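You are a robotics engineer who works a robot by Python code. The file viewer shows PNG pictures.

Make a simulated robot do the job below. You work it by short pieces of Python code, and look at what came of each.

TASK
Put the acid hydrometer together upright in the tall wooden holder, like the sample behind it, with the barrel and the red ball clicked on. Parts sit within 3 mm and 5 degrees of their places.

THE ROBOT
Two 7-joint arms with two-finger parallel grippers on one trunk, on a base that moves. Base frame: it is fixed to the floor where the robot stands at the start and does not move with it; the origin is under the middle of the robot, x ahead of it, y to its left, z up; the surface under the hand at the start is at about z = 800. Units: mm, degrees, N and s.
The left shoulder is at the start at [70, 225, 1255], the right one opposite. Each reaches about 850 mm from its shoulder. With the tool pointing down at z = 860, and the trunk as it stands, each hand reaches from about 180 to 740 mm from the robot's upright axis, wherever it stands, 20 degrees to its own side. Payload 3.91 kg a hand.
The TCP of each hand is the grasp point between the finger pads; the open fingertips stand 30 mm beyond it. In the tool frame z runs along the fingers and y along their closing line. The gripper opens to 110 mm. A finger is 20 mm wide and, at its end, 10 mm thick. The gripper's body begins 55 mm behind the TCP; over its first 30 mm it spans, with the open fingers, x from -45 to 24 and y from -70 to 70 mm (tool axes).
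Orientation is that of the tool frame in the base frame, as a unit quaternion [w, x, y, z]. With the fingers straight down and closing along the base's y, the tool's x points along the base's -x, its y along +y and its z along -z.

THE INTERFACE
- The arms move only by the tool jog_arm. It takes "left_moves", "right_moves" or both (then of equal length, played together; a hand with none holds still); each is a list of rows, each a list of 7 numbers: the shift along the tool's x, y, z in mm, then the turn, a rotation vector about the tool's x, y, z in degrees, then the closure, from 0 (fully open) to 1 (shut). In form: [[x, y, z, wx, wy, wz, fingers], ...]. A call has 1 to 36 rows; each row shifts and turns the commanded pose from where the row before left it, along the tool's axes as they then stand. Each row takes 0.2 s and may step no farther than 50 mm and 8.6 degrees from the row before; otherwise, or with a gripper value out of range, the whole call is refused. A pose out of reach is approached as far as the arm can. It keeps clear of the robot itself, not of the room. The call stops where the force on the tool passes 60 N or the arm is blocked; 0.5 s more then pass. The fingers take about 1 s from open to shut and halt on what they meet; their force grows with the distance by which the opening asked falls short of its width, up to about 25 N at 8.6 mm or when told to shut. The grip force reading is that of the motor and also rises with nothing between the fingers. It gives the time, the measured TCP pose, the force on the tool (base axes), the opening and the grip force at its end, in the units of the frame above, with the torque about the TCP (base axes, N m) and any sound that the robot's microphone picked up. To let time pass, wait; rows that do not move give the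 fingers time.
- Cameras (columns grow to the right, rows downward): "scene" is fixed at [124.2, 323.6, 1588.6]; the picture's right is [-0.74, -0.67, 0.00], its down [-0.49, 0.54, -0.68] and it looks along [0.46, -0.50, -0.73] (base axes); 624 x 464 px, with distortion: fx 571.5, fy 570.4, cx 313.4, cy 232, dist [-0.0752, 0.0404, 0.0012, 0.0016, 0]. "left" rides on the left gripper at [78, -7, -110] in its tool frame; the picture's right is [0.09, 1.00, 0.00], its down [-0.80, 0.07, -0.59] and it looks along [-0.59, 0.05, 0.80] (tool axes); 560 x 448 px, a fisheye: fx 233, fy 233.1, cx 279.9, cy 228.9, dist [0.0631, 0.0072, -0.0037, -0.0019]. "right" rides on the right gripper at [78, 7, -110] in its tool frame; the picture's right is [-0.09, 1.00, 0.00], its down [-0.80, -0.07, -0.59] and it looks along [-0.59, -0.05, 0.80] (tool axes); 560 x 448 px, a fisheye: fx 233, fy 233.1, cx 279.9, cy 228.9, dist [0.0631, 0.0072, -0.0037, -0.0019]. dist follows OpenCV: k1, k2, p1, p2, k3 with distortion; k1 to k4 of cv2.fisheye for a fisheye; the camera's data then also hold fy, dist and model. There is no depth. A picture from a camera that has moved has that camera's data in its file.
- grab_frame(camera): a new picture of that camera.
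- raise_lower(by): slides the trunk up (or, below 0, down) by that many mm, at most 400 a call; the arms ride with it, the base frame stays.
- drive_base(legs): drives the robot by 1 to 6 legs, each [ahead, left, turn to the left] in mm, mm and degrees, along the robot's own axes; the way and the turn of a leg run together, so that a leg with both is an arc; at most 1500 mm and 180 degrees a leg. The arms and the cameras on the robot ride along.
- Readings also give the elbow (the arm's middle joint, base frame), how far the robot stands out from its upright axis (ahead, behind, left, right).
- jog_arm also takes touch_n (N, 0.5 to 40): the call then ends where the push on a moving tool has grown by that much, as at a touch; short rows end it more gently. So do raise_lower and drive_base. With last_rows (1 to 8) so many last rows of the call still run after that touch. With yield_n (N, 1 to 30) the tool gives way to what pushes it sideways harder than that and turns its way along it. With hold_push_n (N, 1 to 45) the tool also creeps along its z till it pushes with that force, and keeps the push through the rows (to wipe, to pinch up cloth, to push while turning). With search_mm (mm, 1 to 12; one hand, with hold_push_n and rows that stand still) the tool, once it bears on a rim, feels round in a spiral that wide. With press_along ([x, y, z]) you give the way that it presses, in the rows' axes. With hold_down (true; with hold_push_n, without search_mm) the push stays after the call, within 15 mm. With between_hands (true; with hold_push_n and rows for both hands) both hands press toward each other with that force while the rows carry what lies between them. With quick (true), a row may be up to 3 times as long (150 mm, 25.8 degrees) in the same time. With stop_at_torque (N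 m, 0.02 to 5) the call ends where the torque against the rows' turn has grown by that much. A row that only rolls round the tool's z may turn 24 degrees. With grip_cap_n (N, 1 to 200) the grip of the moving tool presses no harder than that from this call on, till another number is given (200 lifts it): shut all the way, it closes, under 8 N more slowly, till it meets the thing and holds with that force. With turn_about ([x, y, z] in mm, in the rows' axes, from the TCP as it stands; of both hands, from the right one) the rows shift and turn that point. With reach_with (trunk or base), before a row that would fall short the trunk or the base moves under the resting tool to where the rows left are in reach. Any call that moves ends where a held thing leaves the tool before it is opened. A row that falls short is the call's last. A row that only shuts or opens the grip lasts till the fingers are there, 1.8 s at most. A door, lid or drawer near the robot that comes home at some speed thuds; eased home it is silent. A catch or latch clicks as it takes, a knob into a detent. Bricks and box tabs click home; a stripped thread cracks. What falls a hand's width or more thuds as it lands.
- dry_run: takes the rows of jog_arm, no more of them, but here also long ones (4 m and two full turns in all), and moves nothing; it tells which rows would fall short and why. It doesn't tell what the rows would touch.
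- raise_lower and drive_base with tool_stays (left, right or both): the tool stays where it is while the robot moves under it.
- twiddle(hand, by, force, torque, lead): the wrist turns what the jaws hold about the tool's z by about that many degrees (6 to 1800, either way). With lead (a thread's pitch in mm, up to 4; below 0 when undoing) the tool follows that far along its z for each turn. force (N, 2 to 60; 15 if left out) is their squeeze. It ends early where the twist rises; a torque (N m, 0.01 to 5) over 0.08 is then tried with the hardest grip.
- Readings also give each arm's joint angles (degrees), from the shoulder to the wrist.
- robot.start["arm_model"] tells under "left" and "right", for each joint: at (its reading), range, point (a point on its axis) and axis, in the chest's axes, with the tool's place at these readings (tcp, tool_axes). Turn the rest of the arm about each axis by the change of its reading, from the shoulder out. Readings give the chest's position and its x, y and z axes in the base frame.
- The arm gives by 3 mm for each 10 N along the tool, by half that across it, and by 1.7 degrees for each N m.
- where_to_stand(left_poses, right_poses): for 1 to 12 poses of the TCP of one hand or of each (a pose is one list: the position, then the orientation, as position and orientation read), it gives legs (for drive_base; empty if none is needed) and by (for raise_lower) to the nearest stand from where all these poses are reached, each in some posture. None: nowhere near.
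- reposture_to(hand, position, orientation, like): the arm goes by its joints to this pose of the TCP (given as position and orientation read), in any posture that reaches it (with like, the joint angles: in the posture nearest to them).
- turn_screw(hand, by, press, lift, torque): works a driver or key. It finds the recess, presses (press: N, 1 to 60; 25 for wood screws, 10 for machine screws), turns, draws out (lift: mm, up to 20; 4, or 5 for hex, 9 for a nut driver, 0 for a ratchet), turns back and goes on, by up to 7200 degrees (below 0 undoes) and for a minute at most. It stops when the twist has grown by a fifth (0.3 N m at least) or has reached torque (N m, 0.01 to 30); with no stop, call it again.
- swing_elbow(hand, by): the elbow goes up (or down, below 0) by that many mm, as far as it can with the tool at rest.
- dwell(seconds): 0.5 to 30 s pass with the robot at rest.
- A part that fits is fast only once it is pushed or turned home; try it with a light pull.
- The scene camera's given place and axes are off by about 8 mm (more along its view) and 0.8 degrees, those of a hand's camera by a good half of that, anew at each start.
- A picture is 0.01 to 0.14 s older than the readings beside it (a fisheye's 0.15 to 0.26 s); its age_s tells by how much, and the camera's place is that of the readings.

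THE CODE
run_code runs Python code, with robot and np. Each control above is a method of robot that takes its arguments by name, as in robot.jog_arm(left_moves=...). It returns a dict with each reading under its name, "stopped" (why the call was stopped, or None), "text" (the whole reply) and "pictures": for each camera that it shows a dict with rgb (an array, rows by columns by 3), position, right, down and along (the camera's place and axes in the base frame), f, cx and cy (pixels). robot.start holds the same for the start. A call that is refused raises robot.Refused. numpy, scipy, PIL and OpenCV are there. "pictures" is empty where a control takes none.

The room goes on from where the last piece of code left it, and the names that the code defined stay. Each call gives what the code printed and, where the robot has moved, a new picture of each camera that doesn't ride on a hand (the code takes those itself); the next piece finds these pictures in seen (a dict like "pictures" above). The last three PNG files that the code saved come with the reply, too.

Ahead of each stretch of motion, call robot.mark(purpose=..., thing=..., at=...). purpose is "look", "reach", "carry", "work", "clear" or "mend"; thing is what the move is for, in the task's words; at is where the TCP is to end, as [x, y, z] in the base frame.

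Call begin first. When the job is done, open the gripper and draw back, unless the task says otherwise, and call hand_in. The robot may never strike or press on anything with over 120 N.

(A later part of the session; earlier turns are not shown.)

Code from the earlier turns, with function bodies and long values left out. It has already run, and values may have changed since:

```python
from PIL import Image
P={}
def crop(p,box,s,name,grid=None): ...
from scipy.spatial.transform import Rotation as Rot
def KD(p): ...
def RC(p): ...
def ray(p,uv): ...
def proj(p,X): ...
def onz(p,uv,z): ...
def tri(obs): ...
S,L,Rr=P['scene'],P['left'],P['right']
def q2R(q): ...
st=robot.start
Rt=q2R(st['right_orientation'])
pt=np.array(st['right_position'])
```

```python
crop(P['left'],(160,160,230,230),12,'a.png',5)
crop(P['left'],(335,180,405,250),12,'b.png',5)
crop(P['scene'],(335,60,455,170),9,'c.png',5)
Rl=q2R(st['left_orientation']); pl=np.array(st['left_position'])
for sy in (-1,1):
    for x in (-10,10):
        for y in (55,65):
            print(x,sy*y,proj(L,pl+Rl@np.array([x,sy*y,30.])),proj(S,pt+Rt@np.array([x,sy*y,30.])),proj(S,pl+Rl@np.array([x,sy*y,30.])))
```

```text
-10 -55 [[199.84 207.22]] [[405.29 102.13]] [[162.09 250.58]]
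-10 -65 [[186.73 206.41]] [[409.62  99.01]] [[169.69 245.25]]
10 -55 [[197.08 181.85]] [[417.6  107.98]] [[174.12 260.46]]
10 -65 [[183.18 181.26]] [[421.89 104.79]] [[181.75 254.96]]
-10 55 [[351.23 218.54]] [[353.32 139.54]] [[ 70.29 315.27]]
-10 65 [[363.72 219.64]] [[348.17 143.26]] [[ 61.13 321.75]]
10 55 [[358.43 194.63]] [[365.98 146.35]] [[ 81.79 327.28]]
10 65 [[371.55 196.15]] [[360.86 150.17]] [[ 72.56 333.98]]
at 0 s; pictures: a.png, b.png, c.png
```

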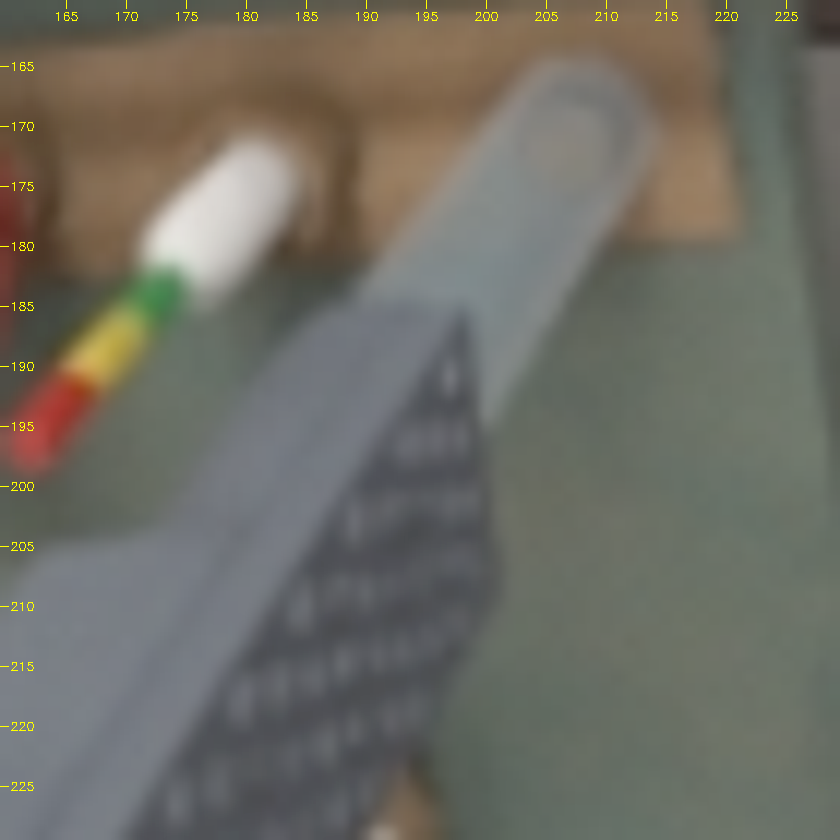

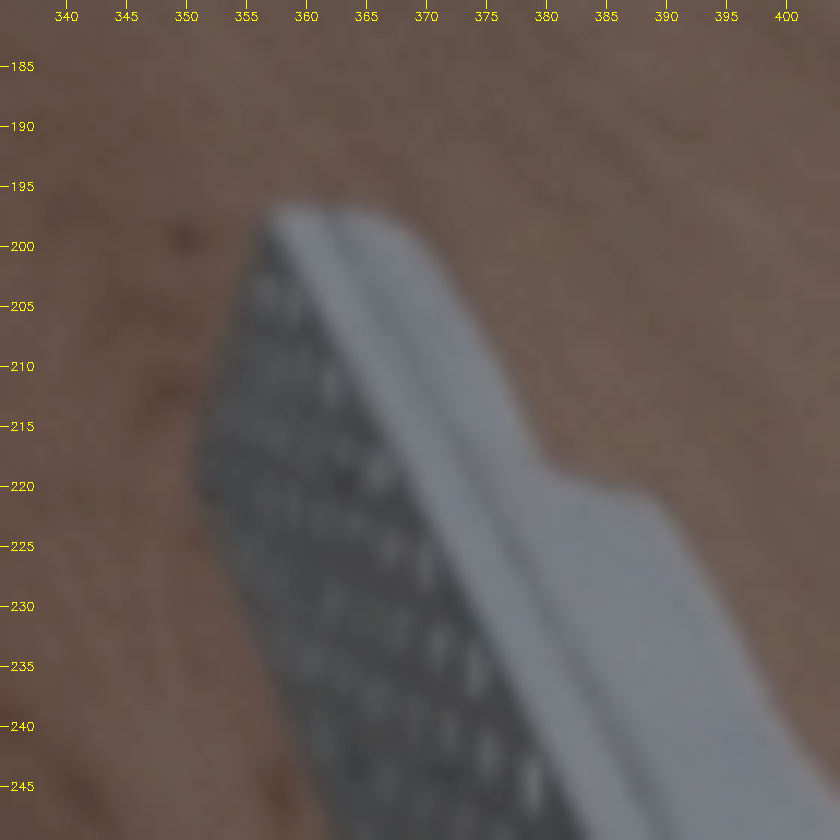

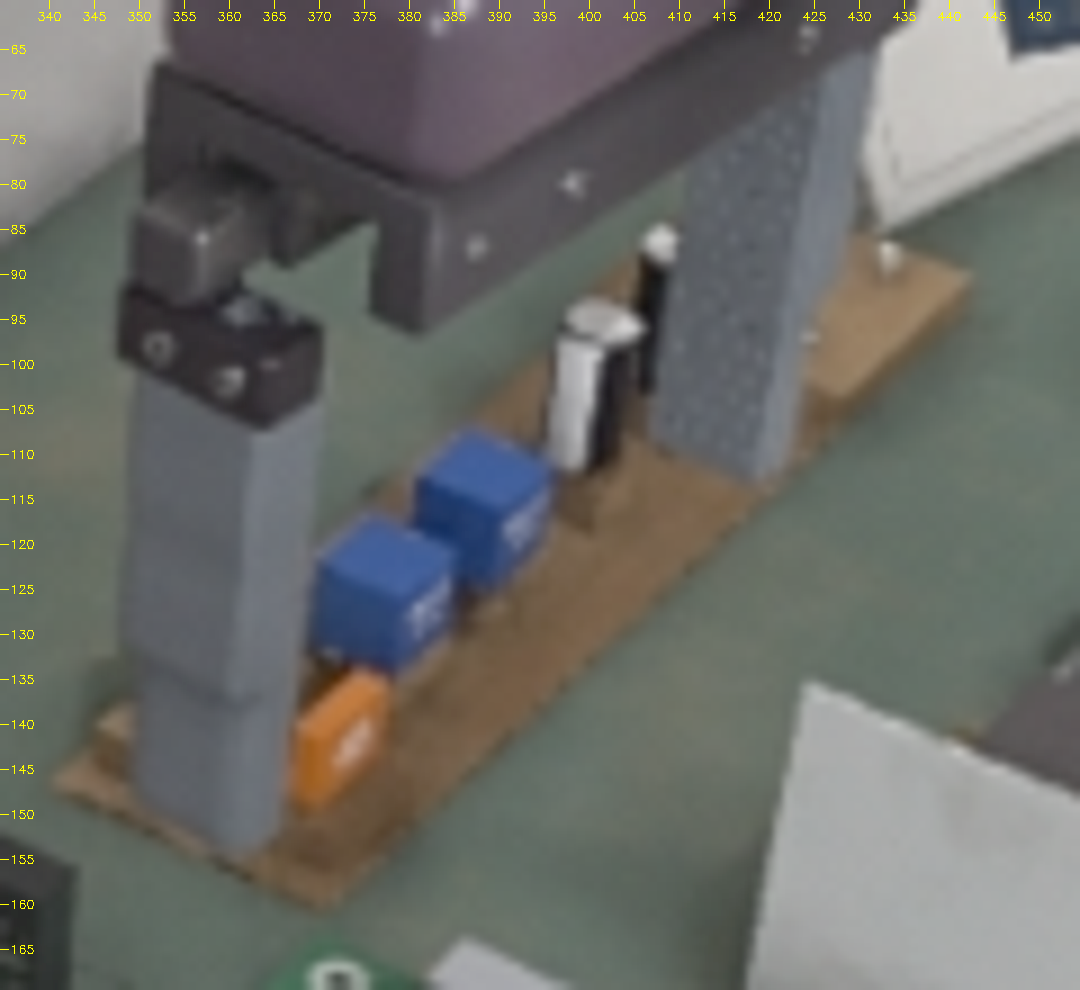

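```python
from scipy.optimize import least_squares
V={}   # name -> dict(p, cam, tools={'right':(pos,R),'left':..})
def addview(name,p,cam,r):
    V[name]=dict(p=p,cam=cam,tools={h:(np.array(r[h+'_position'],float),q2R(r[h+'_orientation'])) for h in ('left','right') if h+'_position' in r})
addview('S0',S,'scene',st);addview('L0',L,'left',st);addview('R0',Rr,'right',st)
OBS=[] # (view, point, uv, sigma)
def ob(pt,sig=0.6,**kw):
    for v,uv in kw.items(): OBS.append((v,pt,np.array(uv,float),sig))
TOBS=[] # (view, hand, xyz tool, uv, sigma)
ob('pcbA',0.3,S0=(409,218.4),R0=(192.8,146.7),L0=(57.6,132.4))
ob('pcbB',0.3,S0=(350.5,189),R0=(212.6,200),L0=(74.7,179.3))
ob('pcbC',0.3,S0=(372,168.4),L0=(57.4,182.4))
ob('hole',0.4,S0=(319.3,277),R0=(323.1,139.6),L0=(121.3,129.4))
ob('hbNL',S0=(322.6,328.3),R0=(332,111),L0=(152.3,102.2))
ob('hbNR',S0=(347,301.3),R0=(297,116),L0=(124.5,108.6))
ob('hbFL',S0=(289.3,306.5),L0=(158.2,134.3))
ob('htFR',S0=(316.5,261.3),R0=(312,153),L0=(115.7,141.8))
ob('htFL',S0=(299.8,278.8),R0=(336.3,149),L0=(133.8,138))
ob('htNR',S0=(338.7,274.5),L0=(110.5,119.8))
ob('rkNL',S0=(205,338),R0=(390.8,166),L0=(218.3,159))
ob('rkNR',S0=(278.5,266.5),R0=(312,176.5),L0=(143.5,165))
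ob('rkFL',S0=(183.5,322.7),L0=(221.5,179.5))
ob('ball',0.8,S0=(253.8,250.5),R0=(332.5,196),L0=(148,184))
ob('ftip',S0=(223,249.8),L0=(162,196.5))
ob('ntip',S0=(297.3,362),R0=(370.5,103),L0=(183.3,92.7))
ob('btop',1.0,S0=(193.2,260.5),R0=(409.5,209.5))
ob('nflange',1.5,S0=(259,336.5),R0=(372.5,139),L0=(188.5,129.5))
ob('tcorner',1.5,S0=(291,405.5),R0=(393.5,86),L0=(213.5,73))
for v,h,x,uv in [('R0','right',(10,-55,30),(195.3,188.5)),('R0','right',(-10,-55,30),(201,211.5)),('R0','right',(10,55,30),(358.6,174)),('R0','right',(-10,55,30),(356.2,199)),
   ('S0','right',(10,-55,30),(419,112.8)),('S0','right',(-10,-55,30),(406.7,107.5)),('S0','right',(10,55,30),(366.3,150.5)),
   ('L0','left',(10,-55,30),(198.3,185)),('L0','left',(-10,-55,30),(201.3,209)),('L0','left',(10,55,30),(356.5,196.6)),('L0','left',(-10,55,30),(350.3,219.5))]:
    TOBS.append((v,h,np.array(x,float),np.array(uv,float),1.0))
CAMS=['scene','left','right']
def corr(p,d,e=None):
    R=RC(p); q=dict(p)
    pos=np.array(p['position'],float)+R.T@d[:3]
    R2=Rot.from_rotvec(np.radians(d[3:])).as_matrix()@R
    if e is not None:
        pos=pos+e[:3]; R2=R2@Rot.from_rotvec(np.radians(e[3:])).as_matrix()
    q['position']=pos; q['right'],q['down'],q['along']=R2
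    return q
CAL={c:np.zeros(6) for c in CAMS}; PTS={}; VE={}
PRI=[]  # (point, axis, value, sigma)
def BA(verbose=True):
    names=sorted({o[1] for o in OBS if sum(1 for k in OBS if k[1]==o[1])>=2})
    hv=[v for v in V if V[v]['cam']!='scene' and any(o[0]==v for o in OBS)]
    x0=np.concatenate([CAL[c] for c in CAMS]+[np.zeros(6) for v in hv]+[tri([(V[o[0]]['p'],o[2]) for o in OBS if o[1]==n])[0] for n in names])
    n0=18+6*len(hv); idx={n:i for i,n in enumerate(names)}
    byv={}
    for o in OBS:
        if o[1] in idx: byv.setdefault(o[0],[]).append(o)
    def cams(x):
        return {v:corr(V[v]['p'],x[6*CAMS.index(V[v]['cam']):][:6],x[18+6*hv.index(v):][:6] if v in hv else None) for v in V}
    def f(x,detail=False):
        C=cams(x); X=x[n0:].reshape(-1,3); r=[];lab=[]
        for v,os_ in byv.items():
            e=proj(C[v],X[[idx[o[1]] for o in os_]])-np.array([o[2] for o in os_])
            r.append((e/np.array([o[3] for o in os_])[:,None]).ravel())
            if detail: lab+=[(v,o[1],ee) for o,ee in zip(os_,e)]
        for v,h,xt,uv,s in TOBS:
            c=V[v]['cam']; tp,tR=V[v]['tools'][h]
            if c==h:
                p=V[v]['p']; cc=corr(p,x[6*CAMS.index(c):][:6])
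                tp=np.array(p['position'])-tR@np.array([78,7 if c=='right' else -7,-110.])
            else: cc=C[v]
            e=proj(cc,tp+tR@xt)[0]-uv; r.append(e/s)
            if detail: lab.append((v,str(xt),e))
        for n,a,val,s in PRI: r.append([(X[idx[n]][a]-val)/s])
        r.append(x[:6]/np.array([5,5,8,.5,.5,.5])); r.append(x[6:12]/np.array([3,3,4,.35,.35,.35])); r.append(x[12:18]/np.array([3,3,4,.35,.35,.35]))
        r.append((x[18:n0].reshape(-1,6)/np.array([.5,.5,.5,.08,.08,.08])).ravel())
        if detail: return lab
        return np.concatenate(r)
    s=least_squares(f,x0,loss='soft_l1',f_scale=2)
    x=s.x
    cov=np.linalg.inv(s.jac.T@s.jac); sd=np.sqrt(np.diag(cov))
    for i,c in enumerate(CAMS): CAL[c]=x[6*i:6*i+6].copy()
    for i,v in enumerate(hv): VE[v]=x[18+6*i:24+6*i].copy()
    for n in names: PTS[n]=x[n0+3*idx[n]:][:3].copy()
    if verbose:
        print('cost',s.cost,len(s.fun))
        for i,c in enumerate(CAMS): print(c,CAL[c],sd[6*i:6*i+6])
        for v in hv: print(v,VE[v])
        for n in names: print(n,PTS[n],sd[n0+3*idx[n]:][:3])
        print([(a,b,e.round(1).tolist()) for a,b,e in f(x,True) if np.abs(e).max()>1.0])
def cv_(v): return corr(V[v]['p'],CAL[V[v]['cam']],VE.get(v))
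BA()
```

```text
cost 15.628159040435062 154
scene [-0.46 -3.04 -6.49 -0.01  0.01  0.75] [2.85 3.   3.2  0.23 0.21 0.2 ]
left [ 3.29 -1.85 -2.35 -0.01  0.48 -0.1 ] [0.88 0.83 1.03 0.26 0.25 0.16]
right [ 2.07  3.3   4.42  0.33 -0.16 -0.12] [0.95 0.82 1.02 0.25 0.27 0.19]
L0 [-0.03 -0.08  0.11  0.03  0.01  0.02]
R0 [ 0.02 -0.05 -0.01  0.    0.01 -0.  ]
ball [628.1  -81.47 854.19] [2.9  1.89 4.38]
btop [610.92  46.67 953.22] [2.81 1.67 3.63]
ftip [617.84 -12.25 922.77] [6.64 5.43 9.95]
hbFL [532.26 -68.32 795.43] [3.54 3.9  8.05]
hbNL [460.37 -73.09 797.57] [1.88 1.65 4.27]
hbNR [ 468.07 -144.95  795.06] [1.98 1.94 4.51]
hole [ 498.73 -105.35  873.37] [1.65 1.35 3.18]
htFL [518.09 -80.63 873.32] [1.83 1.45 3.37]
htFR [ 523.55 -126.02  873.06] [1.9  1.59 3.5 ]
htNR [ 479.03 -130.71  871.33] [2.41 3.47 5.65]
nflange [519.06  13.14 810.44] [3.03 2.34 6.11]
ntip [443.2    4.58 808.29] [1.78 1.48 4.04]
pcbA [ 504.97 -374.05  800.97] [2.49 4.1  5.96]
pcbB [ 642.03 -360.16  801.23] [3.81 4.27 6.28]
pcbC [ 650.53 -441.01  800.98] [4.69 6.77 7.75]
rkFL [637.28  76.04 796.93] [ 7.31  3.86 12.68]
rkNL [587.86  70.82 797.31] [2.67 1.6  4.73]
rkNR [ 606.24 -118.06  797.19] [2.84 2.02 4.85]
tcorner [406.19  59.86 792.49] [2.41 2.25 5.95]
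[('S0', 'tcorner', [-1.1, 0.4]), ('L0', 'tcorner', [-1.3, -0.1]), ('R0', '[ 10. -55.  30.]', [-0.6, -1.1]), ('R0', '[-10. -55.  30.]', [1.2, 0.5]), ('R0', '[-10.  55.  30.]', [-0.1, 1.1])]
at 0 s; pictures: none, as the robot has not moved
```

```python
from scipy.spatial.transform import Slerp
from scipy.interpolate import PchipInterpolator, CubicSpline
R0=np.diag([-1.,1,-1])
def Rz(a): return Rot.from_euler('z',a,degrees=True).as_matrix()
def Ry(a): return Rot.from_euler('y',a,degrees=True).as_matrix()
def Rx(a): return Rot.from_euler('x',a,degrees=True).as_matrix()
def TR(yaw,pitch=0): # pitch>0: tool points forward
    return Rz(yaw)@Ry(-pitch)@R0
def R2q(R):
    q=Rot.from_matrix(R).as_quat(); return [q[3],q[0],q[1],q[2]]
last=dict(st)
def pose(h='right',r=None):
    r=r or last
    return np.array(r[h+'_position'],float),q2R(r[h+'_orientation'])
def rows_from(p0,R0_,poses):
    rows=[];p,R=p0,R0_
    for P_,Q,g in poses:
        rows.append([*map(float,R.T@(np.array(P_)-p)),*map(float,np.degrees(Rot.from_matrix(R.T@Q).as_rotvec())),float(np.clip(g,0,1))])
        p,R=np.array(P_,float),Q
    return rows
def path(wps,g0,h='right',vmax=36,wmax=6.5,nmin=2,start=None):
    p0,Rs=start or pose(h)
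    Ps=np.array([p0]+[w[0] for w in wps],float); Qs=[Rs]+[w[1] for w in wps]; Gs=[g0]+[w[2] for w in wps]
    d=[max(np.linalg.norm(Ps[i+1]-Ps[i])/vmax,np.degrees(Rot.from_matrix(Qs[i].T@Qs[i+1]).magnitude())/wmax,1e-3) for i in range(len(wps))]
    s=np.r_[0,np.cumsum(d)]
    fp=PchipInterpolator(s,Ps) if len(s)>2 else (lambda t: Ps[0]+(Ps[1]-Ps[0])*t/s[1])
    sl=Slerp(s,Rot.from_matrix(Qs))
    n=max(nmin,int(np.ceil(s[-1]))+2)
    while True:
        w=np.minimum(np.minimum(np.arange(n)+0.7,n-np.arange(n)-0.5)/2.5,1)
        t=np.minimum(np.cumsum(w)/w.sum()*s[-1],s[-1])
        poses=[(fp(k),sl(k).as_matrix(),np.interp(k,s,Gs)) for k in t]
        rows=rows_from(p0,Rs,poses); a=np.array(rows)
        if np.linalg.norm(a[:,:3],axis=1).max()<=min(49,vmax*1.3) and np.linalg.norm(a[:,3:6],axis=1).max()<=8.4: return rows
        n+=1
def show(r,h='right'):
    p,R=pose(h,r)
    print('t',r['clock'],'stopped',r['stopped'],'pos',p,'z',R[:,2].round(3).tolist(),'y',R[:,1].round(3).tolist(),'F',r[h+'_wrist_force'],'M',r[h+'_moment'],'w',r[h+'_gripper_width'],'gf',r[h+'_finger_force'],'J',r[h+'_joint angles'],'chest',r.get('chest position'))
def jog(rows,h='right',full=False,**kw):
    global last
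    r=robot.jog_arm(**{h+'_moves':rows},**kw); last=r; show(r,h)
    if full: print(r['text'])
    else:
        for l in r['text'].split('\n'):
            if not any(l.startswith(k) for k in ('left_','right_','clock','trunk','robot x','stands','chest')): print('  >',l)
    return r
def grab(name,cam):
    r=robot.grab_frame(camera=cam); p=r['pictures'][cam]
    addview(name,p,cam,r if 'right_position' in r else last); return p
def gw(w): return 1-w/110.
p0,Rs=pose()
seq=[((490,-70,1030),TR(3),0.2),((522,13,900),TR(6,-3),0.4),((525,13,830),TR(6,-3),0.4),((520,13,900),TR(6,0),1),((470,-60,990),TR(6,55),1),((478,-107,965),TR(6,87),1),((478,-107,886),TR(6,87),1)]
for k in (3,6,7):
    r=robot.dry_run(right_moves=rows_from(p0,Rs,seq[:k])); print(r['text']); print('--')
```

```text
right hand would fall short: row 1, 2, 3 (row 1: joint 2, 5 at its end (1 is at the shoulder); short by 119.0 mm and 3.0 degrees; another posture of the arm reaches the last pose; with reach_with the robot looks for a place from which the rows are in reach)
--
right hand would fall short: row 1, 2, 3, 4, 5, 6 (row 1: joint 2, 5 at its end (1 is at the shoulder); short by 119.0 mm and 3.0 degrees; another posture of the arm reaches the last pose; with reach_with the robot looks for a place from which the rows are in reach)
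--
right hand would fall short: row 1, 2, 3, 4, 5, 6, 7 (row 1: joint 2, 5 at its end (1 is at the shoulder); short by 119.0 mm and 3.0 degrees; another posture of the arm reaches the last pose; with reach_with the robot looks for a place from which the rows are in reach)
--
at 0 s; pictures: scene
```

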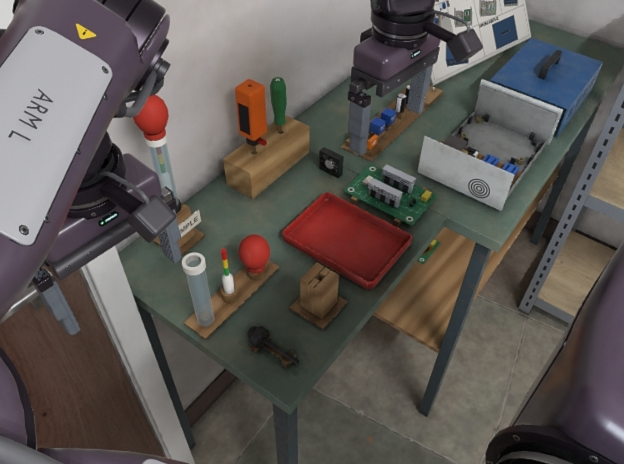

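```python
AM=st['arm_model']
chestP=np.array(st['chest position'],float); chestR=np.array(st['chest axes'],float).T
def fk(h,q,dz=0,allp=False):
    m=AM[h]; R=np.eye(3); t=np.zeros(3); pts=[];axs=[]
    for i in range(7):
        a=np.array(m['axis'][i]); a=a/np.linalg.norm(a); c=np.array(m['point'][i])
        pts.append(R@c+t); axs.append(R@a)
        Ri=Rot.from_rotvec(a*np.radians(q[i]-m['at'][i])).as_matrix()
        t=R@(c-Ri@c)+t; R=R@Ri
    p=R@np.array(m['tcp'])+t; Q=R@np.array(m['tool_axes']).T
    o=chestP+[0,0,dz]
    if allp: return chestR@p+o,chestR@Q,np.array(pts)@chestR.T+o,np.array(axs)@chestR.T
    return chestR@p+o,chestR@Q
for h in ('left','right'): print(fk(h,st[h+'_joint angles'],allp=True)[:3])
def ik(h,p,R,q0,dz=0,wc=0.0):
    rg=np.array(AM[h]['range']); mid=rg.mean(1); half=(rg[:,1]-rg[:,0])/2
    def f(q):
        a,B=fk(h,q,dz); return np.r_[a-p,np.degrees(Rot.from_matrix(B@R.T).as_rotvec())*5,0.002*(q-q0),wc*((q-mid)/half)**4]
    s=least_squares(f,np.clip(q0,rg[:,0]+.01,rg[:,1]-.01),bounds=(rg[:,0],rg[:,1]),max_nfev=80)
    return s.x,np.linalg.norm(s.fun[:6])
rng=np.random.default_rng(0)
def sols(h,p,R,dz=0,n=25):
    rg=np.array(AM[h]['range']); out=[]
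    for k in range(n):
        q,e=ik(h,np.array(p,float),R,rng.uniform(rg[:,0],rg[:,1]),dz,wc=1.0)
        if e<1 and not any(np.abs(q-o).max()<15 for o in out): out.append(q)
    for q in out: print(h,q.round(0),'elbow',fk(h,q,dz,True)[2][3].round(0))
    return out
for h in ('right','left'):
    print('grasp'); sols(h,(525,13,830),TR(6,-3))
    print('place'); sols(h,(478,-107,886),TR(6,87))
```

```text
(array([ 485.01,  197.78, 1173.43]), array([[-1.,  0.,  0.],
       [ 0.,  1.,  0.],
       [-0.,  0., -1.]]), array([[  69.8 ,  155.5 , 1253.94],
       [  69.8 ,  225.5 , 1253.94],
       [ 120.45,  275.95, 1308.46],
       [ 253.14,  379.62, 1435.66],
       [ 448.17,  171.11, 1423.38],
       [ 484.52,  197.63, 1363.44],
       [ 484.66,  197.75, 1308.44]]))
(array([ 450.66, -183.23, 1180.09]), array([[-1.,  0.,  0.],
       [ 0.,  1., -0.],
       [-0., -0., -1.]]), array([[  69.8 , -154.5 , 1253.94],
       [  69.8 , -224.5 , 1253.84],
       [ 111.94, -274.61, 1315.67],
       [ 225.22, -378.15, 1460.39],
       [ 406.24, -159.82, 1426.09],
       [ 450.37, -183.18, 1370.09],
       [ 450.47, -183.19, 1315.09]]))
grasp
right [  81.   -4. -111.   51.  -70.    7.  141.] elbow [ 363. -187. 1198.]
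right [ 28. -15. -15.  64. -34. -99.  48.] elbow [ 222. -143. 1008.]
right [ 27. -13. -27.  66.  17. -99.   7.] elbow [ 216. -147. 1003.]
place
right [-16.  20. -38. 104.  35.   3.  10.] elbow [   5. -315.  974.]
right [ -2.  31. -58. 102.  53.  -5.  21.] elbow [  70. -364.  988.]
grasp
left [  25.  -11.  -27.   69.   25. -100.   11.] elbow [212. 159. 997.]
left [  78.    3. -105.   55.  -72.    2.  150.] elbow [ 363.  219. 1189.]
place
left [  3. -19. -61.  63.  69.   7.   7.] elbow [ 93. 114. 976.]
left [  58.  -17. -116.   62.  -70. -107. -172.] elbow [ 304.  118. 1099.]
left [  68.  -13. -131.   75.   -9. -102.  140.] elbow [ 332.  141. 1133.]
at 0 s; pictures: none, as the robot has not moved
```

```python
h='right'
def margin(q,h='right'):
    rg=np.array(AM[h]['range']); return np.minimum(q-rg[:,0],rg[:,1]-q).min()
keys={'ngrasp':((525,13,830),TR(6,-3)),'nplace':((478,-107,886),TR(6,87)),'nplaceHi':((478,-107,970),TR(6,87)),
'bgrasp':((610,47,945),TR(6)),'bHi':((498,-105,1060),TR(6)),'fHi':((498,-105,1150),TR(6)),'ball':((628,-82,870),TR(6)),'way':((470,-90,1060),TR(6))}
for dz in (0,120):
  for k,(p,R) in keys.items():
    print(dz,k); sols(h,p,R,dz,n=14)
```

```text
0 ngrasp
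right [ 26. -13. -23.  67.   0. -99.  20.] elbow [ 213. -147. 1001.]
0 nplace
right [-11.  25. -45. 104.  42.   0.  14.] elbow [  29. -337.  978.]
right [  79.    9. -144.  100.  -67. -109. -151.] elbow [ 359. -261. 1181.]
right [  2.  33. -64. 102.  57.  -8.  23.] elbow [  89. -373.  993.]
0 nplaceHi
right [ -9.  30. -47. 119.  46. -12.   9.] elbow [  40. -361.  988.]
0 bgrasp
right [  49.  -21.  -19.   50.    6. -101.   16.] elbow [ 291. -113. 1084.]
right [ 85. -23. 147.   8.  70.  56. -94.] elbow [ 348. -117. 1214.]
0 bHi
right [ 122.   23. -121.   96.  -70.   27.  154.] elbow [ 316. -323. 1396.]
0 fHi
right [ 136.   19. -125.   93.  -71.   42.  152.] elbow [ 279. -307. 1454.]
0 ball
right [ 52.  -6.  -6.  38. -58. -89.  60.] elbow [ 316. -191. 1084.]
right [ 81. -21. 108.  20.  74.  17. -98.] elbow [ 352. -134. 1201.]
right [ 62.  -3. -21.  24. -72. -72.  78.] elbow [ 343. -202. 1130.]
right [  85.   -5. -123.   29.  -68.   25.  124.] elbow [ 365. -181. 1215.]
0 way
right [ 123.   23. -119.  102.  -69.   26.  160.] elbow [ 313. -326. 1398.]
120 ngrasp
right [  65.  -20. -140.   20.  -52.   28.  143.] elbow [ 314. -109. 1243.]
right [ 38. -10. -29.  34. -36. -71.  56.] elbow [ 263. -161. 1153.]
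120 nplace
right [ -2.  18. -55.  73.  51.  12.  31.] elbow [  70. -303. 1084.]
right [-13.   9. -32.  77.  30.  22.  14.] elbow [  19. -260. 1080.]
120 nplaceHi
right [-11.  22. -45.  96.  41.   5.  17.] elbow [  28. -323. 1093.]
right [ -0.  29. -61.  94.  55.  -2.  25.] elbow [  78. -355. 1103.]
right [  74.    5. -147.   92.  -68. -108. -146.] elbow [ 353. -239. 1274.]
120 bgrasp
right [ 54. -19. -18.  23. -22. -78.  41.] elbow [ 309. -122. 1223.]
120 bHi
right [ 101.   24. -116.   91.  -69.   10.  151.] elbow [ 347. -330. 1422.]
120 fHi
right [ 117.   23. -120.   96.  -69.   23.  154.] elbow [ 326. -326. 1494.]
120 ball
right [ 50.  -9. -12.  20.  -9. -70.  17.] elbow [ 308. -171. 1198.]
120 way
right [ 102.   24. -116.   97.  -68.    9.  157.] elbow [ 347. -329. 1426.]
at 0 s; pictures: none, as the robot has not moved
```

```python
pl0,Rl0=pose('left')
def dry(seq,h='left'):
    r=robot.dry_run(**{h+'_moves':rows_from(*pose(h),seq)}); print(r['text'])
for yawp in (6,-10,-20):
    Rp=TR(yawp,87); tp=np.array([498,-105,886])-20*Rp[:,2]
    seq=[((505,80,1030),TR(3),0.2),((522,13,900),TR(6,-3),0.4),((525,13,830),TR(6,-3),0.4),((520,13,900),TR(6,0),1),((480,-50,990),TR(yawp/2,50),1),(tp+[0,0,85],Rp,1),(tp,Rp,1),(tp-50*Rp[:,2]+[0,0,30],Rp,1),
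     ((520,-20,1020),TR(-10,40),.5),((610,47,1010),TR(-20),.5),((610,47,945),TR(-20),.5),((610,47,1000),TR(-20),.5),((498,-105,1070),TR(-20),.5),((498,-105,1030),TR(-20),.5),((498,-105,1100),TR(-20),.5),
     ((618,-15,1000),TR(-20),.5),((618,-15,930),TR(-20),.5),((618,-15,1000),TR(-20),.5),((498,-105,1190),TR(-20),.5),((498,-105,1080),TR(-20),.5),((628,-82,1080),TR(-30),.5),((628,-82,870),TR(-30),.5)]
    print(yawp); dry(seq)
```

```text
6
left hand would fall short: row 5, 6, 7, 8, 9, 10, 11, 12, 13, 14, 15, 16, 17, 18, 19, 20, 21, 22 (row 5: joint 5, 7 at its end (1 is at the shoulder); short by 60.0 mm and 25.0 degrees; no clear posture reaches the last pose from here; it does with the base 100.0 mm ahead and 0.0 to the left; it does with the tool turned by [8.0, -29.0, 0.0] degrees about the base axes; with reach_with the robot looks for a place from which the rows are in reach)
-10
left hand would fall short: row 5, 6, 10, 11, 12, 13, 14, 15, 16, 17, 18, 19, 20, 21, 22 (row 5: joint 5, 7 at its end (1 is at the shoulder); short by 34.0 mm and 15.0 degrees; no clear posture reaches the last pose from here; it does with the base 100.0 mm ahead and 0.0 to the left; it does with the tool turned by [8.0, -29.0, 0.0] degrees about the base axes; with reach_with the robot looks for a place from which the rows are in reach)
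-20
left hand would fall short: row 7, 13, 14, 15, 19, 20, 21, 22 (row 7: joint 3, 7 at its end (1 is at the shoulder); short by 22.0 mm and 1.0 degrees; no clear posture reaches the last pose from here; it does with the base 100.0 mm ahead and 0.0 to the left; it does with the tool turned by [8.0, -29.0, 0.0] degrees about the base axes; with reach_with the robot looks for a place from which the rows are in reach)
at 0 s; pictures: scene
```

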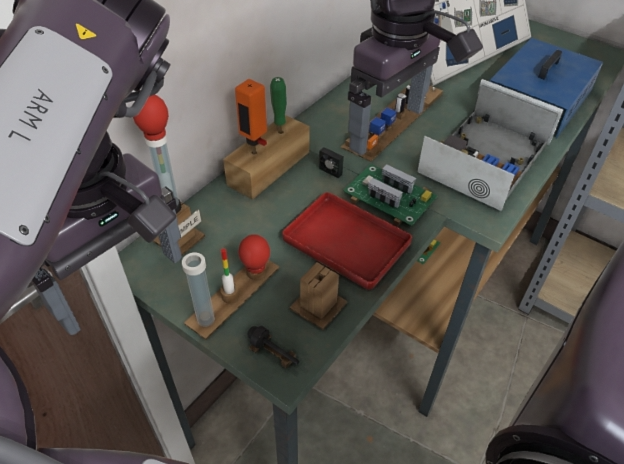

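```python
qd=np.array([20,5,-30,85,10,-80,15.])
def best(p,R,dz=0,q0=qd):
    q,e=ik('right',np.array(p,float),R,q0,dz,wc=1.0); return q,e
tests={'b_grasp45':((610,47,915),TR(20,45)),'b_grasp60':((610,47,915),TR(20,60)),'b_lift':((610,47,990),TR(20,55)),'b_hi':((498,-105,1040),TR(6,55)),'b_set':((498,-105,1005),TR(6,55)),
'f_grasp':((618,-15,915),TR(-5,55)),'f_grasp90':((618,-15,915),TR(-5,85)),'f_hi':((498,-105,1165),TR(6,60)),'f_hi85':((498,-105,1165),TR(6,85)),'f_set':((498,-105,1060),TR(6,85)),
'ball+50':((628,-82,855),TR(55,40)),'ball0':((628,-82,855),TR(40,10)),'ball_hi':((498,-105,1120),TR(30,45)),'ball_set':((498,-105,1080),TR(30,45)),
'way':((430,-120,1080),TR(6,35)),'way2':((480,-40,980),TR(6,15)),'way3':((520,10,900),TR(6,0))}
for k,(p,R) in tests.items():
    q,e=best(p,R); print(k,q.round(0),round(e,1),'margin',margin(q).round(0))
qs=np.array(st['right_joint angles'])
for tgt in [((430,-120,1080),TR(6,35)),((440,-150,1080),TR(6,40)),((460,-100,1050),TR(6,30))]:
    q,e=best(*tgt); print('target',tgt[0],q.round(0),e)
    for t in np.linspace(0,1,9):
        p,R,pts,_=fk('right',qs+(q-qs)*t,allp=True); print('  ',p.round(0),R[:,2].round(2),'cam',(p+R@[78,7,-110]).round(0),'elb',pts[3].round(0))
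```

```text
b_grasp45 [ 32.   9. -47.  85. -15. -59.  47.] 0.0 margin 32.0
b_grasp60 [ 28.  13. -55.  88.  10. -45.  33.] 0.0 margin 36.0
b_lift [ 32.  12. -47.  95.  -6. -60.  40.] 0.0 margin 35.0
b_hi [ 11.  25. -44. 130.  46. -75.  -2.] 0.0 margin 14.0
b_set [  3.  22. -39. 128.  40. -67.  -2.] 0.0 margin 16.0
f_grasp [ 36.  14. -66.  85.  34. -65.  39.] 0.0 margin 37.0
f_grasp90 [ 20.   2. -58.  72.  57. -16.  17.] 0.0 margin 25.0
f_hi [ 32.  30. -45. 136.  42. -93.   7.] 0.0 margin 8.0
f_hi85 [ 16.  29. -50. 138.  59. -50. -10.] 0.0 margin 6.0
f_set [ -0.  30. -47. 129.  47. -31.   2.] 0.0 margin 15.0
ball+50 [ 30.   4.  -2.  64. -62. -48.   9.] 0.0 margin 22.0
ball0 [ 42.  -3.  -7.  51. -56. -81.  24.] 0.0 margin 20.0
ball_hi [  19.   -1.  -20.  129.   44. -107.  -47.] 0.0 margin 8.0
ball_set [  13.   -3.  -20.  128.   51. -100.  -56.] 0.0 margin 15.0
way [  13.   18.  -30.  140.   18. -111.   12.] 0.0 margin 4.0
way2 [  19.    2.  -33.  110.   13. -112.   15.] 0.0 margin 3.0
way3 [  28.  -10.  -33.   79.   23. -109.    5.] 0.0 margin 6.0
target (430, -120, 1080) [  13.   18.  -30.  140.   18. -111.   12.] 0.014544843087911494
   [ 451. -183. 1180.] [ 0. -0. -1.] cam [ 372. -176. 1290.] elb [ 225. -378. 1460.]
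   [ 507. -260. 1171.] [ 0.33  0.08 -0.94] cam [ 398. -275. 1248.] elb [ 180. -445. 1426.]
   [ 543. -317. 1159.] [ 0.61  0.11 -0.78] cam [ 417. -343. 1196.] elb [ 136. -494. 1370.]
   [ 562. -352. 1145.] [ 0.81  0.07 -0.58] cam [ 429. -375. 1145.] elb [ 102. -520. 1296.]
   [ 565. -363. 1128.] [ 0.91 -0.05 -0.4 ] cam [ 433. -372. 1102.] elb [  82. -522. 1214.]
   [ 554. -349. 1106.] [ 0.92 -0.21 -0.35] cam [ 424. -336. 1072.] elb [  79. -499. 1132.]
   [ 530. -304. 1083.] [ 0.85 -0.29 -0.44] cam [ 400. -273. 1062.] elb [  93. -453. 1059.]
   [ 491. -224. 1068.] [ 0.73 -0.21 -0.64] cam [ 360. -195. 1080.] elb [ 119. -387. 1006.]
   [ 430. -120. 1080.] [ 0.57  0.06 -0.82] cam [ 303. -126. 1125.] elb [ 150. -308.  976.]
target (440, -150, 1080) [  10.   25.  -29.  142.   34. -104.    0.] 0.010267680389710605
   [ 451. -183. 1180.] [ 0. -0. -1.] cam [ 372. -176. 1290.] elb [ 225. -378. 1460.]
   [ 508. -248. 1170.] [ 0.32  0.11 -0.94] cam [ 400. -270. 1247.] elb [ 182. -442. 1429.]
   [ 547. -295. 1163.] [ 0.61  0.17 -0.77] cam [ 423. -334. 1198.] elb [ 141. -490. 1377.]
   [ 569. -325. 1160.] [ 0.83  0.15 -0.53] cam [ 440. -364. 1154.] elb [ 107. -518. 1309.]
   [ 573. -341. 1156.] [ 0.95  0.02 -0.32] cam [ 446. -366. 1119.] elb [  85. -524. 1231.]
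   [ 561. -342. 1142.] [ 0.96 -0.16 -0.23] cam [ 435. -341. 1094.] elb [  79. -507. 1152.]
   [ 535. -316. 1116.] [ 0.9  -0.29 -0.33] cam [ 407. -292. 1080.] elb [  87. -469. 1080.]
   [ 496. -251. 1087.] [ 0.8  -0.23 -0.56] cam [ 364. -224. 1085.] elb [ 108. -413. 1023.]
   [ 440. -150. 1080.] [ 0.64  0.07 -0.77] cam [ 310. -157. 1114.] elb [ 137. -342.  986.]
target (460, -100, 1050) [  14.   10.  -28.  130.   11. -110.   14.] 0.007601862343245235
   [ 451. -183. 1180.] [ 0. -0. -1.] cam [ 372. -176. 1290.] elb [ 225. -378. 1460.]
   [ 511. -268. 1176.] [ 0.33  0.09 -0.94] cam [ 401. -281. 1253.] elb [ 178. -448. 1423.]
   [ 548. -338. 1163.] [ 0.61  0.1  -0.78] cam [ 420. -357. 1200.] elb [ 132. -498. 1362.]
   [ 566. -385. 1140.] [ 0.81  0.03 -0.59] cam [ 432. -397. 1143.] elb [  97. -523. 1282.]
   [ 570. -403. 1108.] [ 0.89 -0.11 -0.45] cam [ 437. -398. 1088.] elb [  79. -519. 1195.]
   [ 563. -384. 1070.] [ 0.87 -0.25 -0.42] cam [ 432. -358. 1047.] elb [  79. -488. 1109.]
   [ 546. -323. 1037.] [ 0.79 -0.31 -0.53] cam [ 417. -284. 1030.] elb [  96. -432. 1038.]
   [ 515. -222. 1025.] [ 0.66 -0.21 -0.72] cam [ 386. -191. 1050.] elb [ 124. -357.  989.]
   [ 460. -100. 1050.] [ 0.5   0.05 -0.87] cam [ 337. -106. 1106.] elb [ 157. -269.  969.]
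at 0 s; pictures: none, as the robot has not moved
```

```python
tp=np.array([470,-105,1045.]); tR=TR(6,34)
q,e=best(tp,tR); print(q,e)
robot.mark(purpose='reach',thing='black nozzle of the hydrometer',at=[525,13,830])
r=robot.reposture_to(hand='right',position=list(map(float,tp)),orientation=list(map(float,R2q(tR))),like=list(map(float,q)))
last=r; print(r['text'])
p=grab('R1','right'); s=grab('S1','scene')
Image.fromarray(p['rgb']).resize((1120,896),Image.LANCZOS).save('a.png')
```

```text
[  12.11   13.16  -28.73  130.21   14.12 -103.62   12.71] 0.005569012613203128
Traceback (most recent call last):
  File "code14", line 5, in <module>
    r=robot.reposture_to(hand='right',position=list(map(float,tp)),orientation=list(map(float,R2q(tR))),like=list(map(float,q)))
Refused: it found no way there; nothing moved
at 0 s; pictures: scene
```

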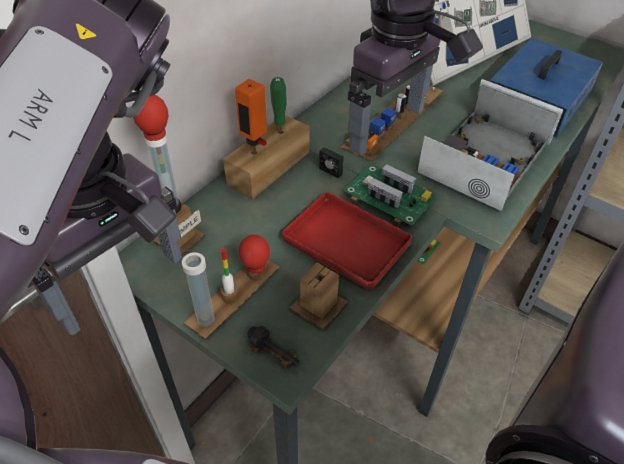

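```python
def dev(q,qs=qs):
    ps=np.array([fk('right',qs+(q-qs)*t)[0] for t in np.linspace(0,1,13)])
    a,b=ps[0],ps[-1]; t=np.clip((ps-a)@(b-a)/((b-a)@(b-a)),0,1)
    return np.linalg.norm(ps-(a+t[:,None]*(b-a)),axis=1).max(), min(a[2],b[2])-ps[:,2].min()
res=[]
for x in (440,480,520):
  for y in (-120,-180,-240):
    for z in (1000,1050):
      for pit in (45,60):
        for yaw in (6,25):
          q,e=best((x,y,z),TR(yaw,pit))
          if e<1: res.append((round(dev(q)[0]),round(dev(q)[1]),x,y,z,pit,yaw,q.round(0).tolist()))
for r_ in sorted(res)[:40]: print(r_)
```

```text
(79, 6, 440, -240, 1050, 60, 25, [-23.0, 39.0, 28.0, 140.0, -57.0, -25.0, 66.0])
(89, 6, 440, -240, 1000, 60, 6, [-30.0, 12.0, 13.0, 141.0, -27.0, -46.0, 30.0])
(93, 3, 480, -240, 1050, 60, 25, [-15.0, 47.0, 18.0, 133.0, -52.0, -25.0, 68.0])
(100, 0, 440, -240, 1000, 45, 25, [-18.0, 64.0, 13.0, 135.0, -54.0, -26.0, 84.0])
(101, 2, 440, -240, 1000, 60, 25, [-25.0, 26.0, 24.0, 135.0, -54.0, -26.0, 49.0])
(108, 2, 480, -240, 1000, 60, 6, [-21.0, 19.0, 9.0, 134.0, -26.0, -49.0, 35.0])
(114, 0, 480, -240, 1000, 60, 25, [-18.0, 34.0, 17.0, 129.0, -49.0, -27.0, 52.0])
(114, 13, 480, -240, 1050, 60, 6, [-12.0, 20.0, 15.0, 138.0, -48.0, -55.0, 54.0])
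(115, 1, 520, -240, 1050, 60, 25, [-4.0, 54.0, 7.0, 126.0, -47.0, -24.0, 71.0])
(125, 0, 440, -180, 1000, 60, 6, [-8.0, 62.0, -36.0, 141.0, 24.0, -55.0, 42.0])
(132, 0, 520, -240, 1000, 60, 6, [-12.0, 24.0, 4.0, 128.0, -25.0, -50.0, 39.0])
(135, 0, 480, -240, 1000, 45, 25, [2.0, 71.0, -8.0, 128.0, -49.0, -24.0, 87.0])
(135, 8, 520, -240, 1050, 60, 6, [-4.0, 25.0, 9.0, 131.0, -45.0, -55.0, 56.0])
(135, 26, 440, -180, 1050, 60, 25, [-15.0, 34.0, 14.0, 143.0, -56.0, -38.0, 66.0])
(136, 0, 480, -180, 1000, 60, 6, [-12.0, 42.0, -20.0, 135.0, 6.0, -55.0, 37.0])
(140, 0, 520, -240, 1000, 60, 25, [-8.0, 37.0, 10.0, 122.0, -48.0, -27.0, 53.0])
(143, 18, 480, -180, 1050, 60, 6, [-11.0, 27.0, -7.0, 140.0, -14.0, -63.0, 37.0])
(144, 20, 440, -180, 1000, 60, 25, [-22.0, 18.0, 14.0, 138.0, -50.0, -38.0, 42.0])
(146, 0, 440, -120, 1050, 60, 6, [-5.0, 13.0, -43.0, 142.0, 70.0, -59.0, -40.0])
(151, 19, 480, -180, 1050, 60, 25, [-6.0, 41.0, 5.0, 135.0, -52.0, -37.0, 68.0])
(159, 14, 480, -180, 1000, 60, 25, [-14.0, 25.0, 7.0, 131.0, -47.0, -38.0, 46.0])
(160, 0, 440, -120, 1000, 60, 6, [0.0, 37.0, -53.0, 137.0, 56.0, -57.0, -0.0])
(163, 3, 520, -180, 1000, 60, 6, [-7.0, 30.0, -15.0, 128.0, -3.0, -55.0, 32.0])
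(169, 17, 520, -180, 1050, 60, 6, [-3.0, 22.0, -7.0, 132.0, -19.0, -64.0, 38.0])
(175, 14, 520, -180, 1050, 60, 25, [4.0, 42.0, -2.0, 128.0, -50.0, -37.0, 68.0])
(176, 0, 480, -120, 1050, 60, 6, [5.0, 27.0, -42.0, 136.0, 50.0, -67.0, -7.0])
(176, 0, 520, -240, 1000, 45, 25, [16.0, 64.0, -18.0, 120.0, -54.0, -25.0, 84.0])
(177, 9, 520, -180, 1000, 60, 25, [-5.0, 32.0, 0.0, 124.0, -43.0, -37.0, 50.0])
(177, 40, 440, -120, 1000, 60, 25, [-21.0, 20.0, -4.0, 138.0, -30.0, -47.0, 31.0])
(180, 0, 480, -120, 1000, 60, 6, [-0.0, 33.0, -42.0, 132.0, 38.0, -59.0, 9.0])
(181, 0, 440, -180, 1050, 45, 6, [-0.0, 25.0, -28.0, 143.0, 52.0, -90.0, -20.0])
(185, 0, 440, -180, 1000, 45, 6, [-12.0, 7.0, -22.0, 139.0, 52.0, -77.0, -38.0])
(193, 0, 440, -120, 1050, 45, 6, [17.0, 37.0, -50.0, 140.0, 48.0, -93.0, 7.0])
(193, 58, 440, -120, 1050, 60, 25, [-11.0, 21.0, 1.0, 143.0, -52.0, -53.0, 55.0])
(194, 31, 480, -120, 1000, 60, 25, [-11.0, 23.0, -6.0, 132.0, -33.0, -47.0, 38.0])
(197, 0, 440, -120, 1000, 45, 6, [7.0, 34.0, -48.0, 136.0, 50.0, -82.0, 2.0])
(199, 7, 520, -120, 1050, 60, 6, [4.0, 18.0, -31.0, 129.0, 32.0, -67.0, -1.0])
(201, 44, 480, -120, 1050, 60, 25, [-0.0, 28.0, -5.0, 135.0, -50.0, -51.0, 61.0])
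(202, 5, 520, -120, 1000, 60, 6, [1.0, 25.0, -33.0, 126.0, 25.0, -59.0, 12.0])
(207, 14, 440, -120, 1050, 45, 25, [-1.0, 5.0, -26.0, 140.0, 54.0, -93.0, -50.0])
at 0 s; pictures: none, as the robot has not moved
```

```python
tp=np.array([475,-165,1020.]); tR=TR(6,57)
q,e=best(tp,tR); print(q,e,dev(q))
robot.mark(purpose='reach',thing='black nozzle of the hydrometer',at=[525,13,830])
r=robot.reposture_to(hand='right',position=list(map(float,tp)),orientation=list(map(float,R2q(tR))),like=list(map(float,q)))
last=r; print(r['text'])
p=grab('R1','right'); s=grab('S1','scene')
Image.fromarray(p['rgb']).resize((1120,896),Image.LANCZOS).save('a.png')
```

```text
[-12.07  26.73 -16.   137.45   3.36 -63.7   23.9 ] 0.005797996732197502 (np.float64(151.91652118458262), np.float64(7.531208357067385))
clock: 4.7
left_position: [490.1, 196.6, 1172.9]
left_orientation: [-0.001, 0.0, 1.0, 0.001]
left_wrist_force: [-0.8, 0.9, -0.1]
left_moment: [0.0, -0.03, -0.01]
left_gripper_width: 109.9
left_finger_force: 0.0
left_joint angles: [137.3, 33.8, -122.4, 96.6, -83.6, 37.1, 143.6]
left_elbow: [254.5, 378.0, 1437.4]
right_position: [476.3, -165.2, 1019.2]
right_orientation: [0.475, -0.045, 0.878, 0.026]
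right_wrist_force: [-0.6, 0.2, 0.3]
right_moment: [0.0, -0.01, -0.01]
right_gripper_width: 109.7
right_finger_force: 0.0
right_joint angles: [0.3, 51.7, -25.0, 138.0, -11.2, -63.3, 63.0]
right_elbow: [89.8, -452.5, 1060.1]
trunk travel left (down, up): [-750.0, 190.0]
robot x, y, heading: [0.5, -1.2, -0.1]
stands out: [542.0, 265.0, 457.0, 533.0]
chest position: [3.7, -0.7, 1254.3]
chest axes: [[1.0, 0.0, -0.0033], [0.0, 1.0, 0.0003], [0.0033, -0.0003, 1.0]]
at 5 s; pictures: scene, a.png
```

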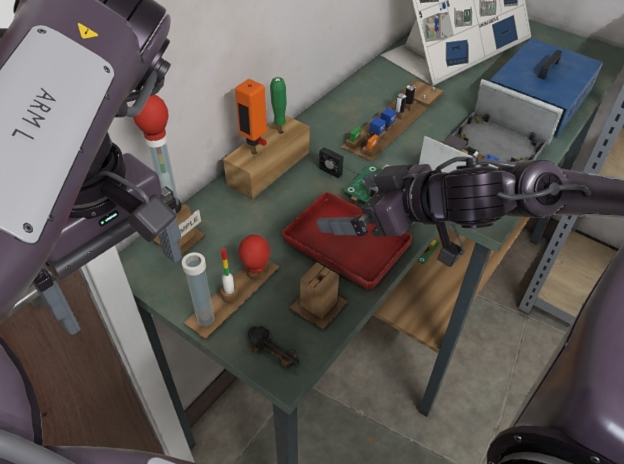

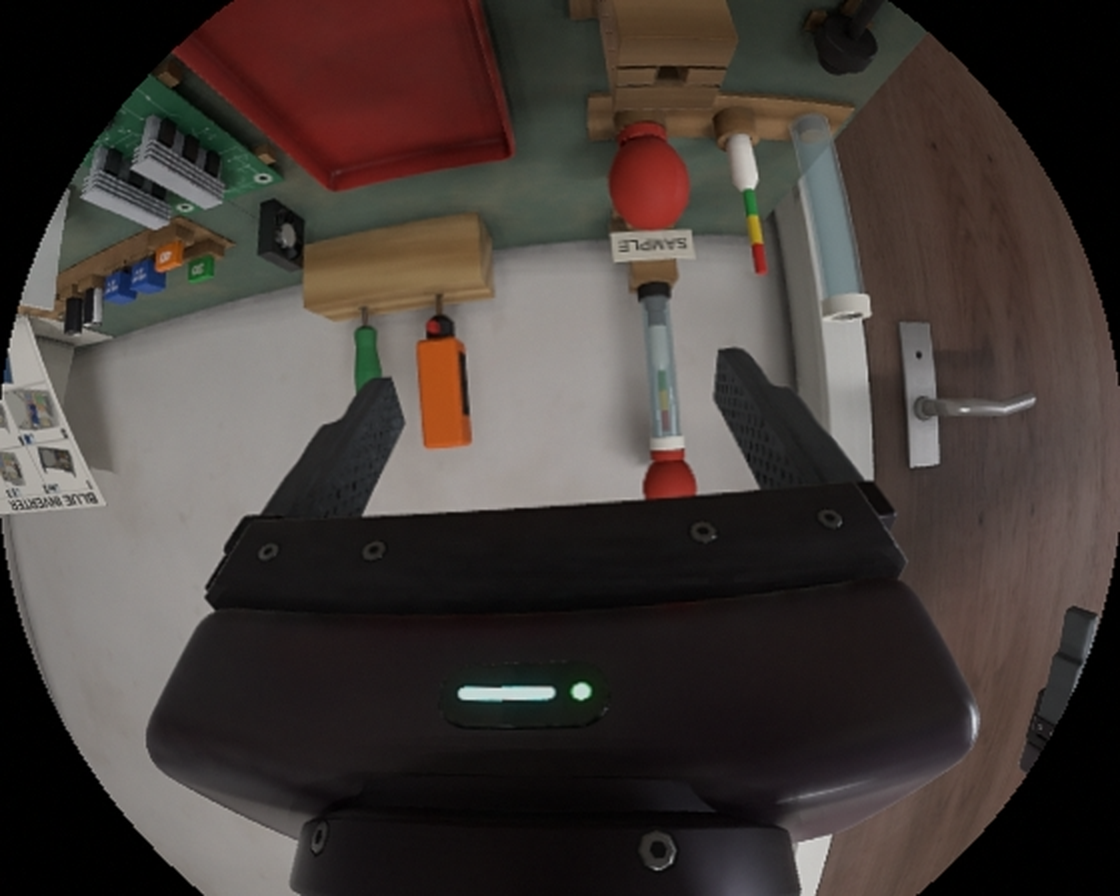

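```python
crop(V['R1']['p'],(280,0,450,170),6,'a.png',10)
crop(V['R1']['p'],(290,100,370,255),7,'b.png',10)
c=cv_('R1')
for n in PTS: print(n,proj(c,PTS[n])[0])
seq=[((485,-40,965),TR(6,28),0.2),((518,12,890),TR(6,3),0.4),((525,13,830),TR(6,-2),0.4),((520,13,880),TR(6,0),1),((480,-50,980),TR(6,50),1),((478,-107,965),TR(6,88),1),((478,-107,886),TR(6,88),1)]
dry(seq,'right')
```

```text
ball [322.39  87.71]
btop [423.41 155.41]
ftip [380.82 133.21]
hbFL [346.13   2.21]
hbNL [364.07 -52.38]
hbNR [277.52 -55.32]
hole [332.12  30.73]
htFL [353.08  47.26]
htFR [302.42  48.16]
htNR [304.43   9.57]
nflange [420.27  16.38]
ntip [452.01 -35.43]
pcbA [61.69 31.95]
pcbB [129.2  83.3]
pcbC [90.62 97.95]
rkFL [410.47  66.86]
rkNL [425.12  49.38]
rkNR [292.93  43.16]
tcorner [506.6  -44.36]
right hand would fall short: row 2, 3, 4, 6, 7 (row 2: the arm would meet the robot's body; short by 22.0 mm and 6.0 degrees; another posture of the arm reaches the last pose; with reach_with the robot looks for a place from which the rows are in reach)
at 5 s; pictures: scene, a.png, b.png
```

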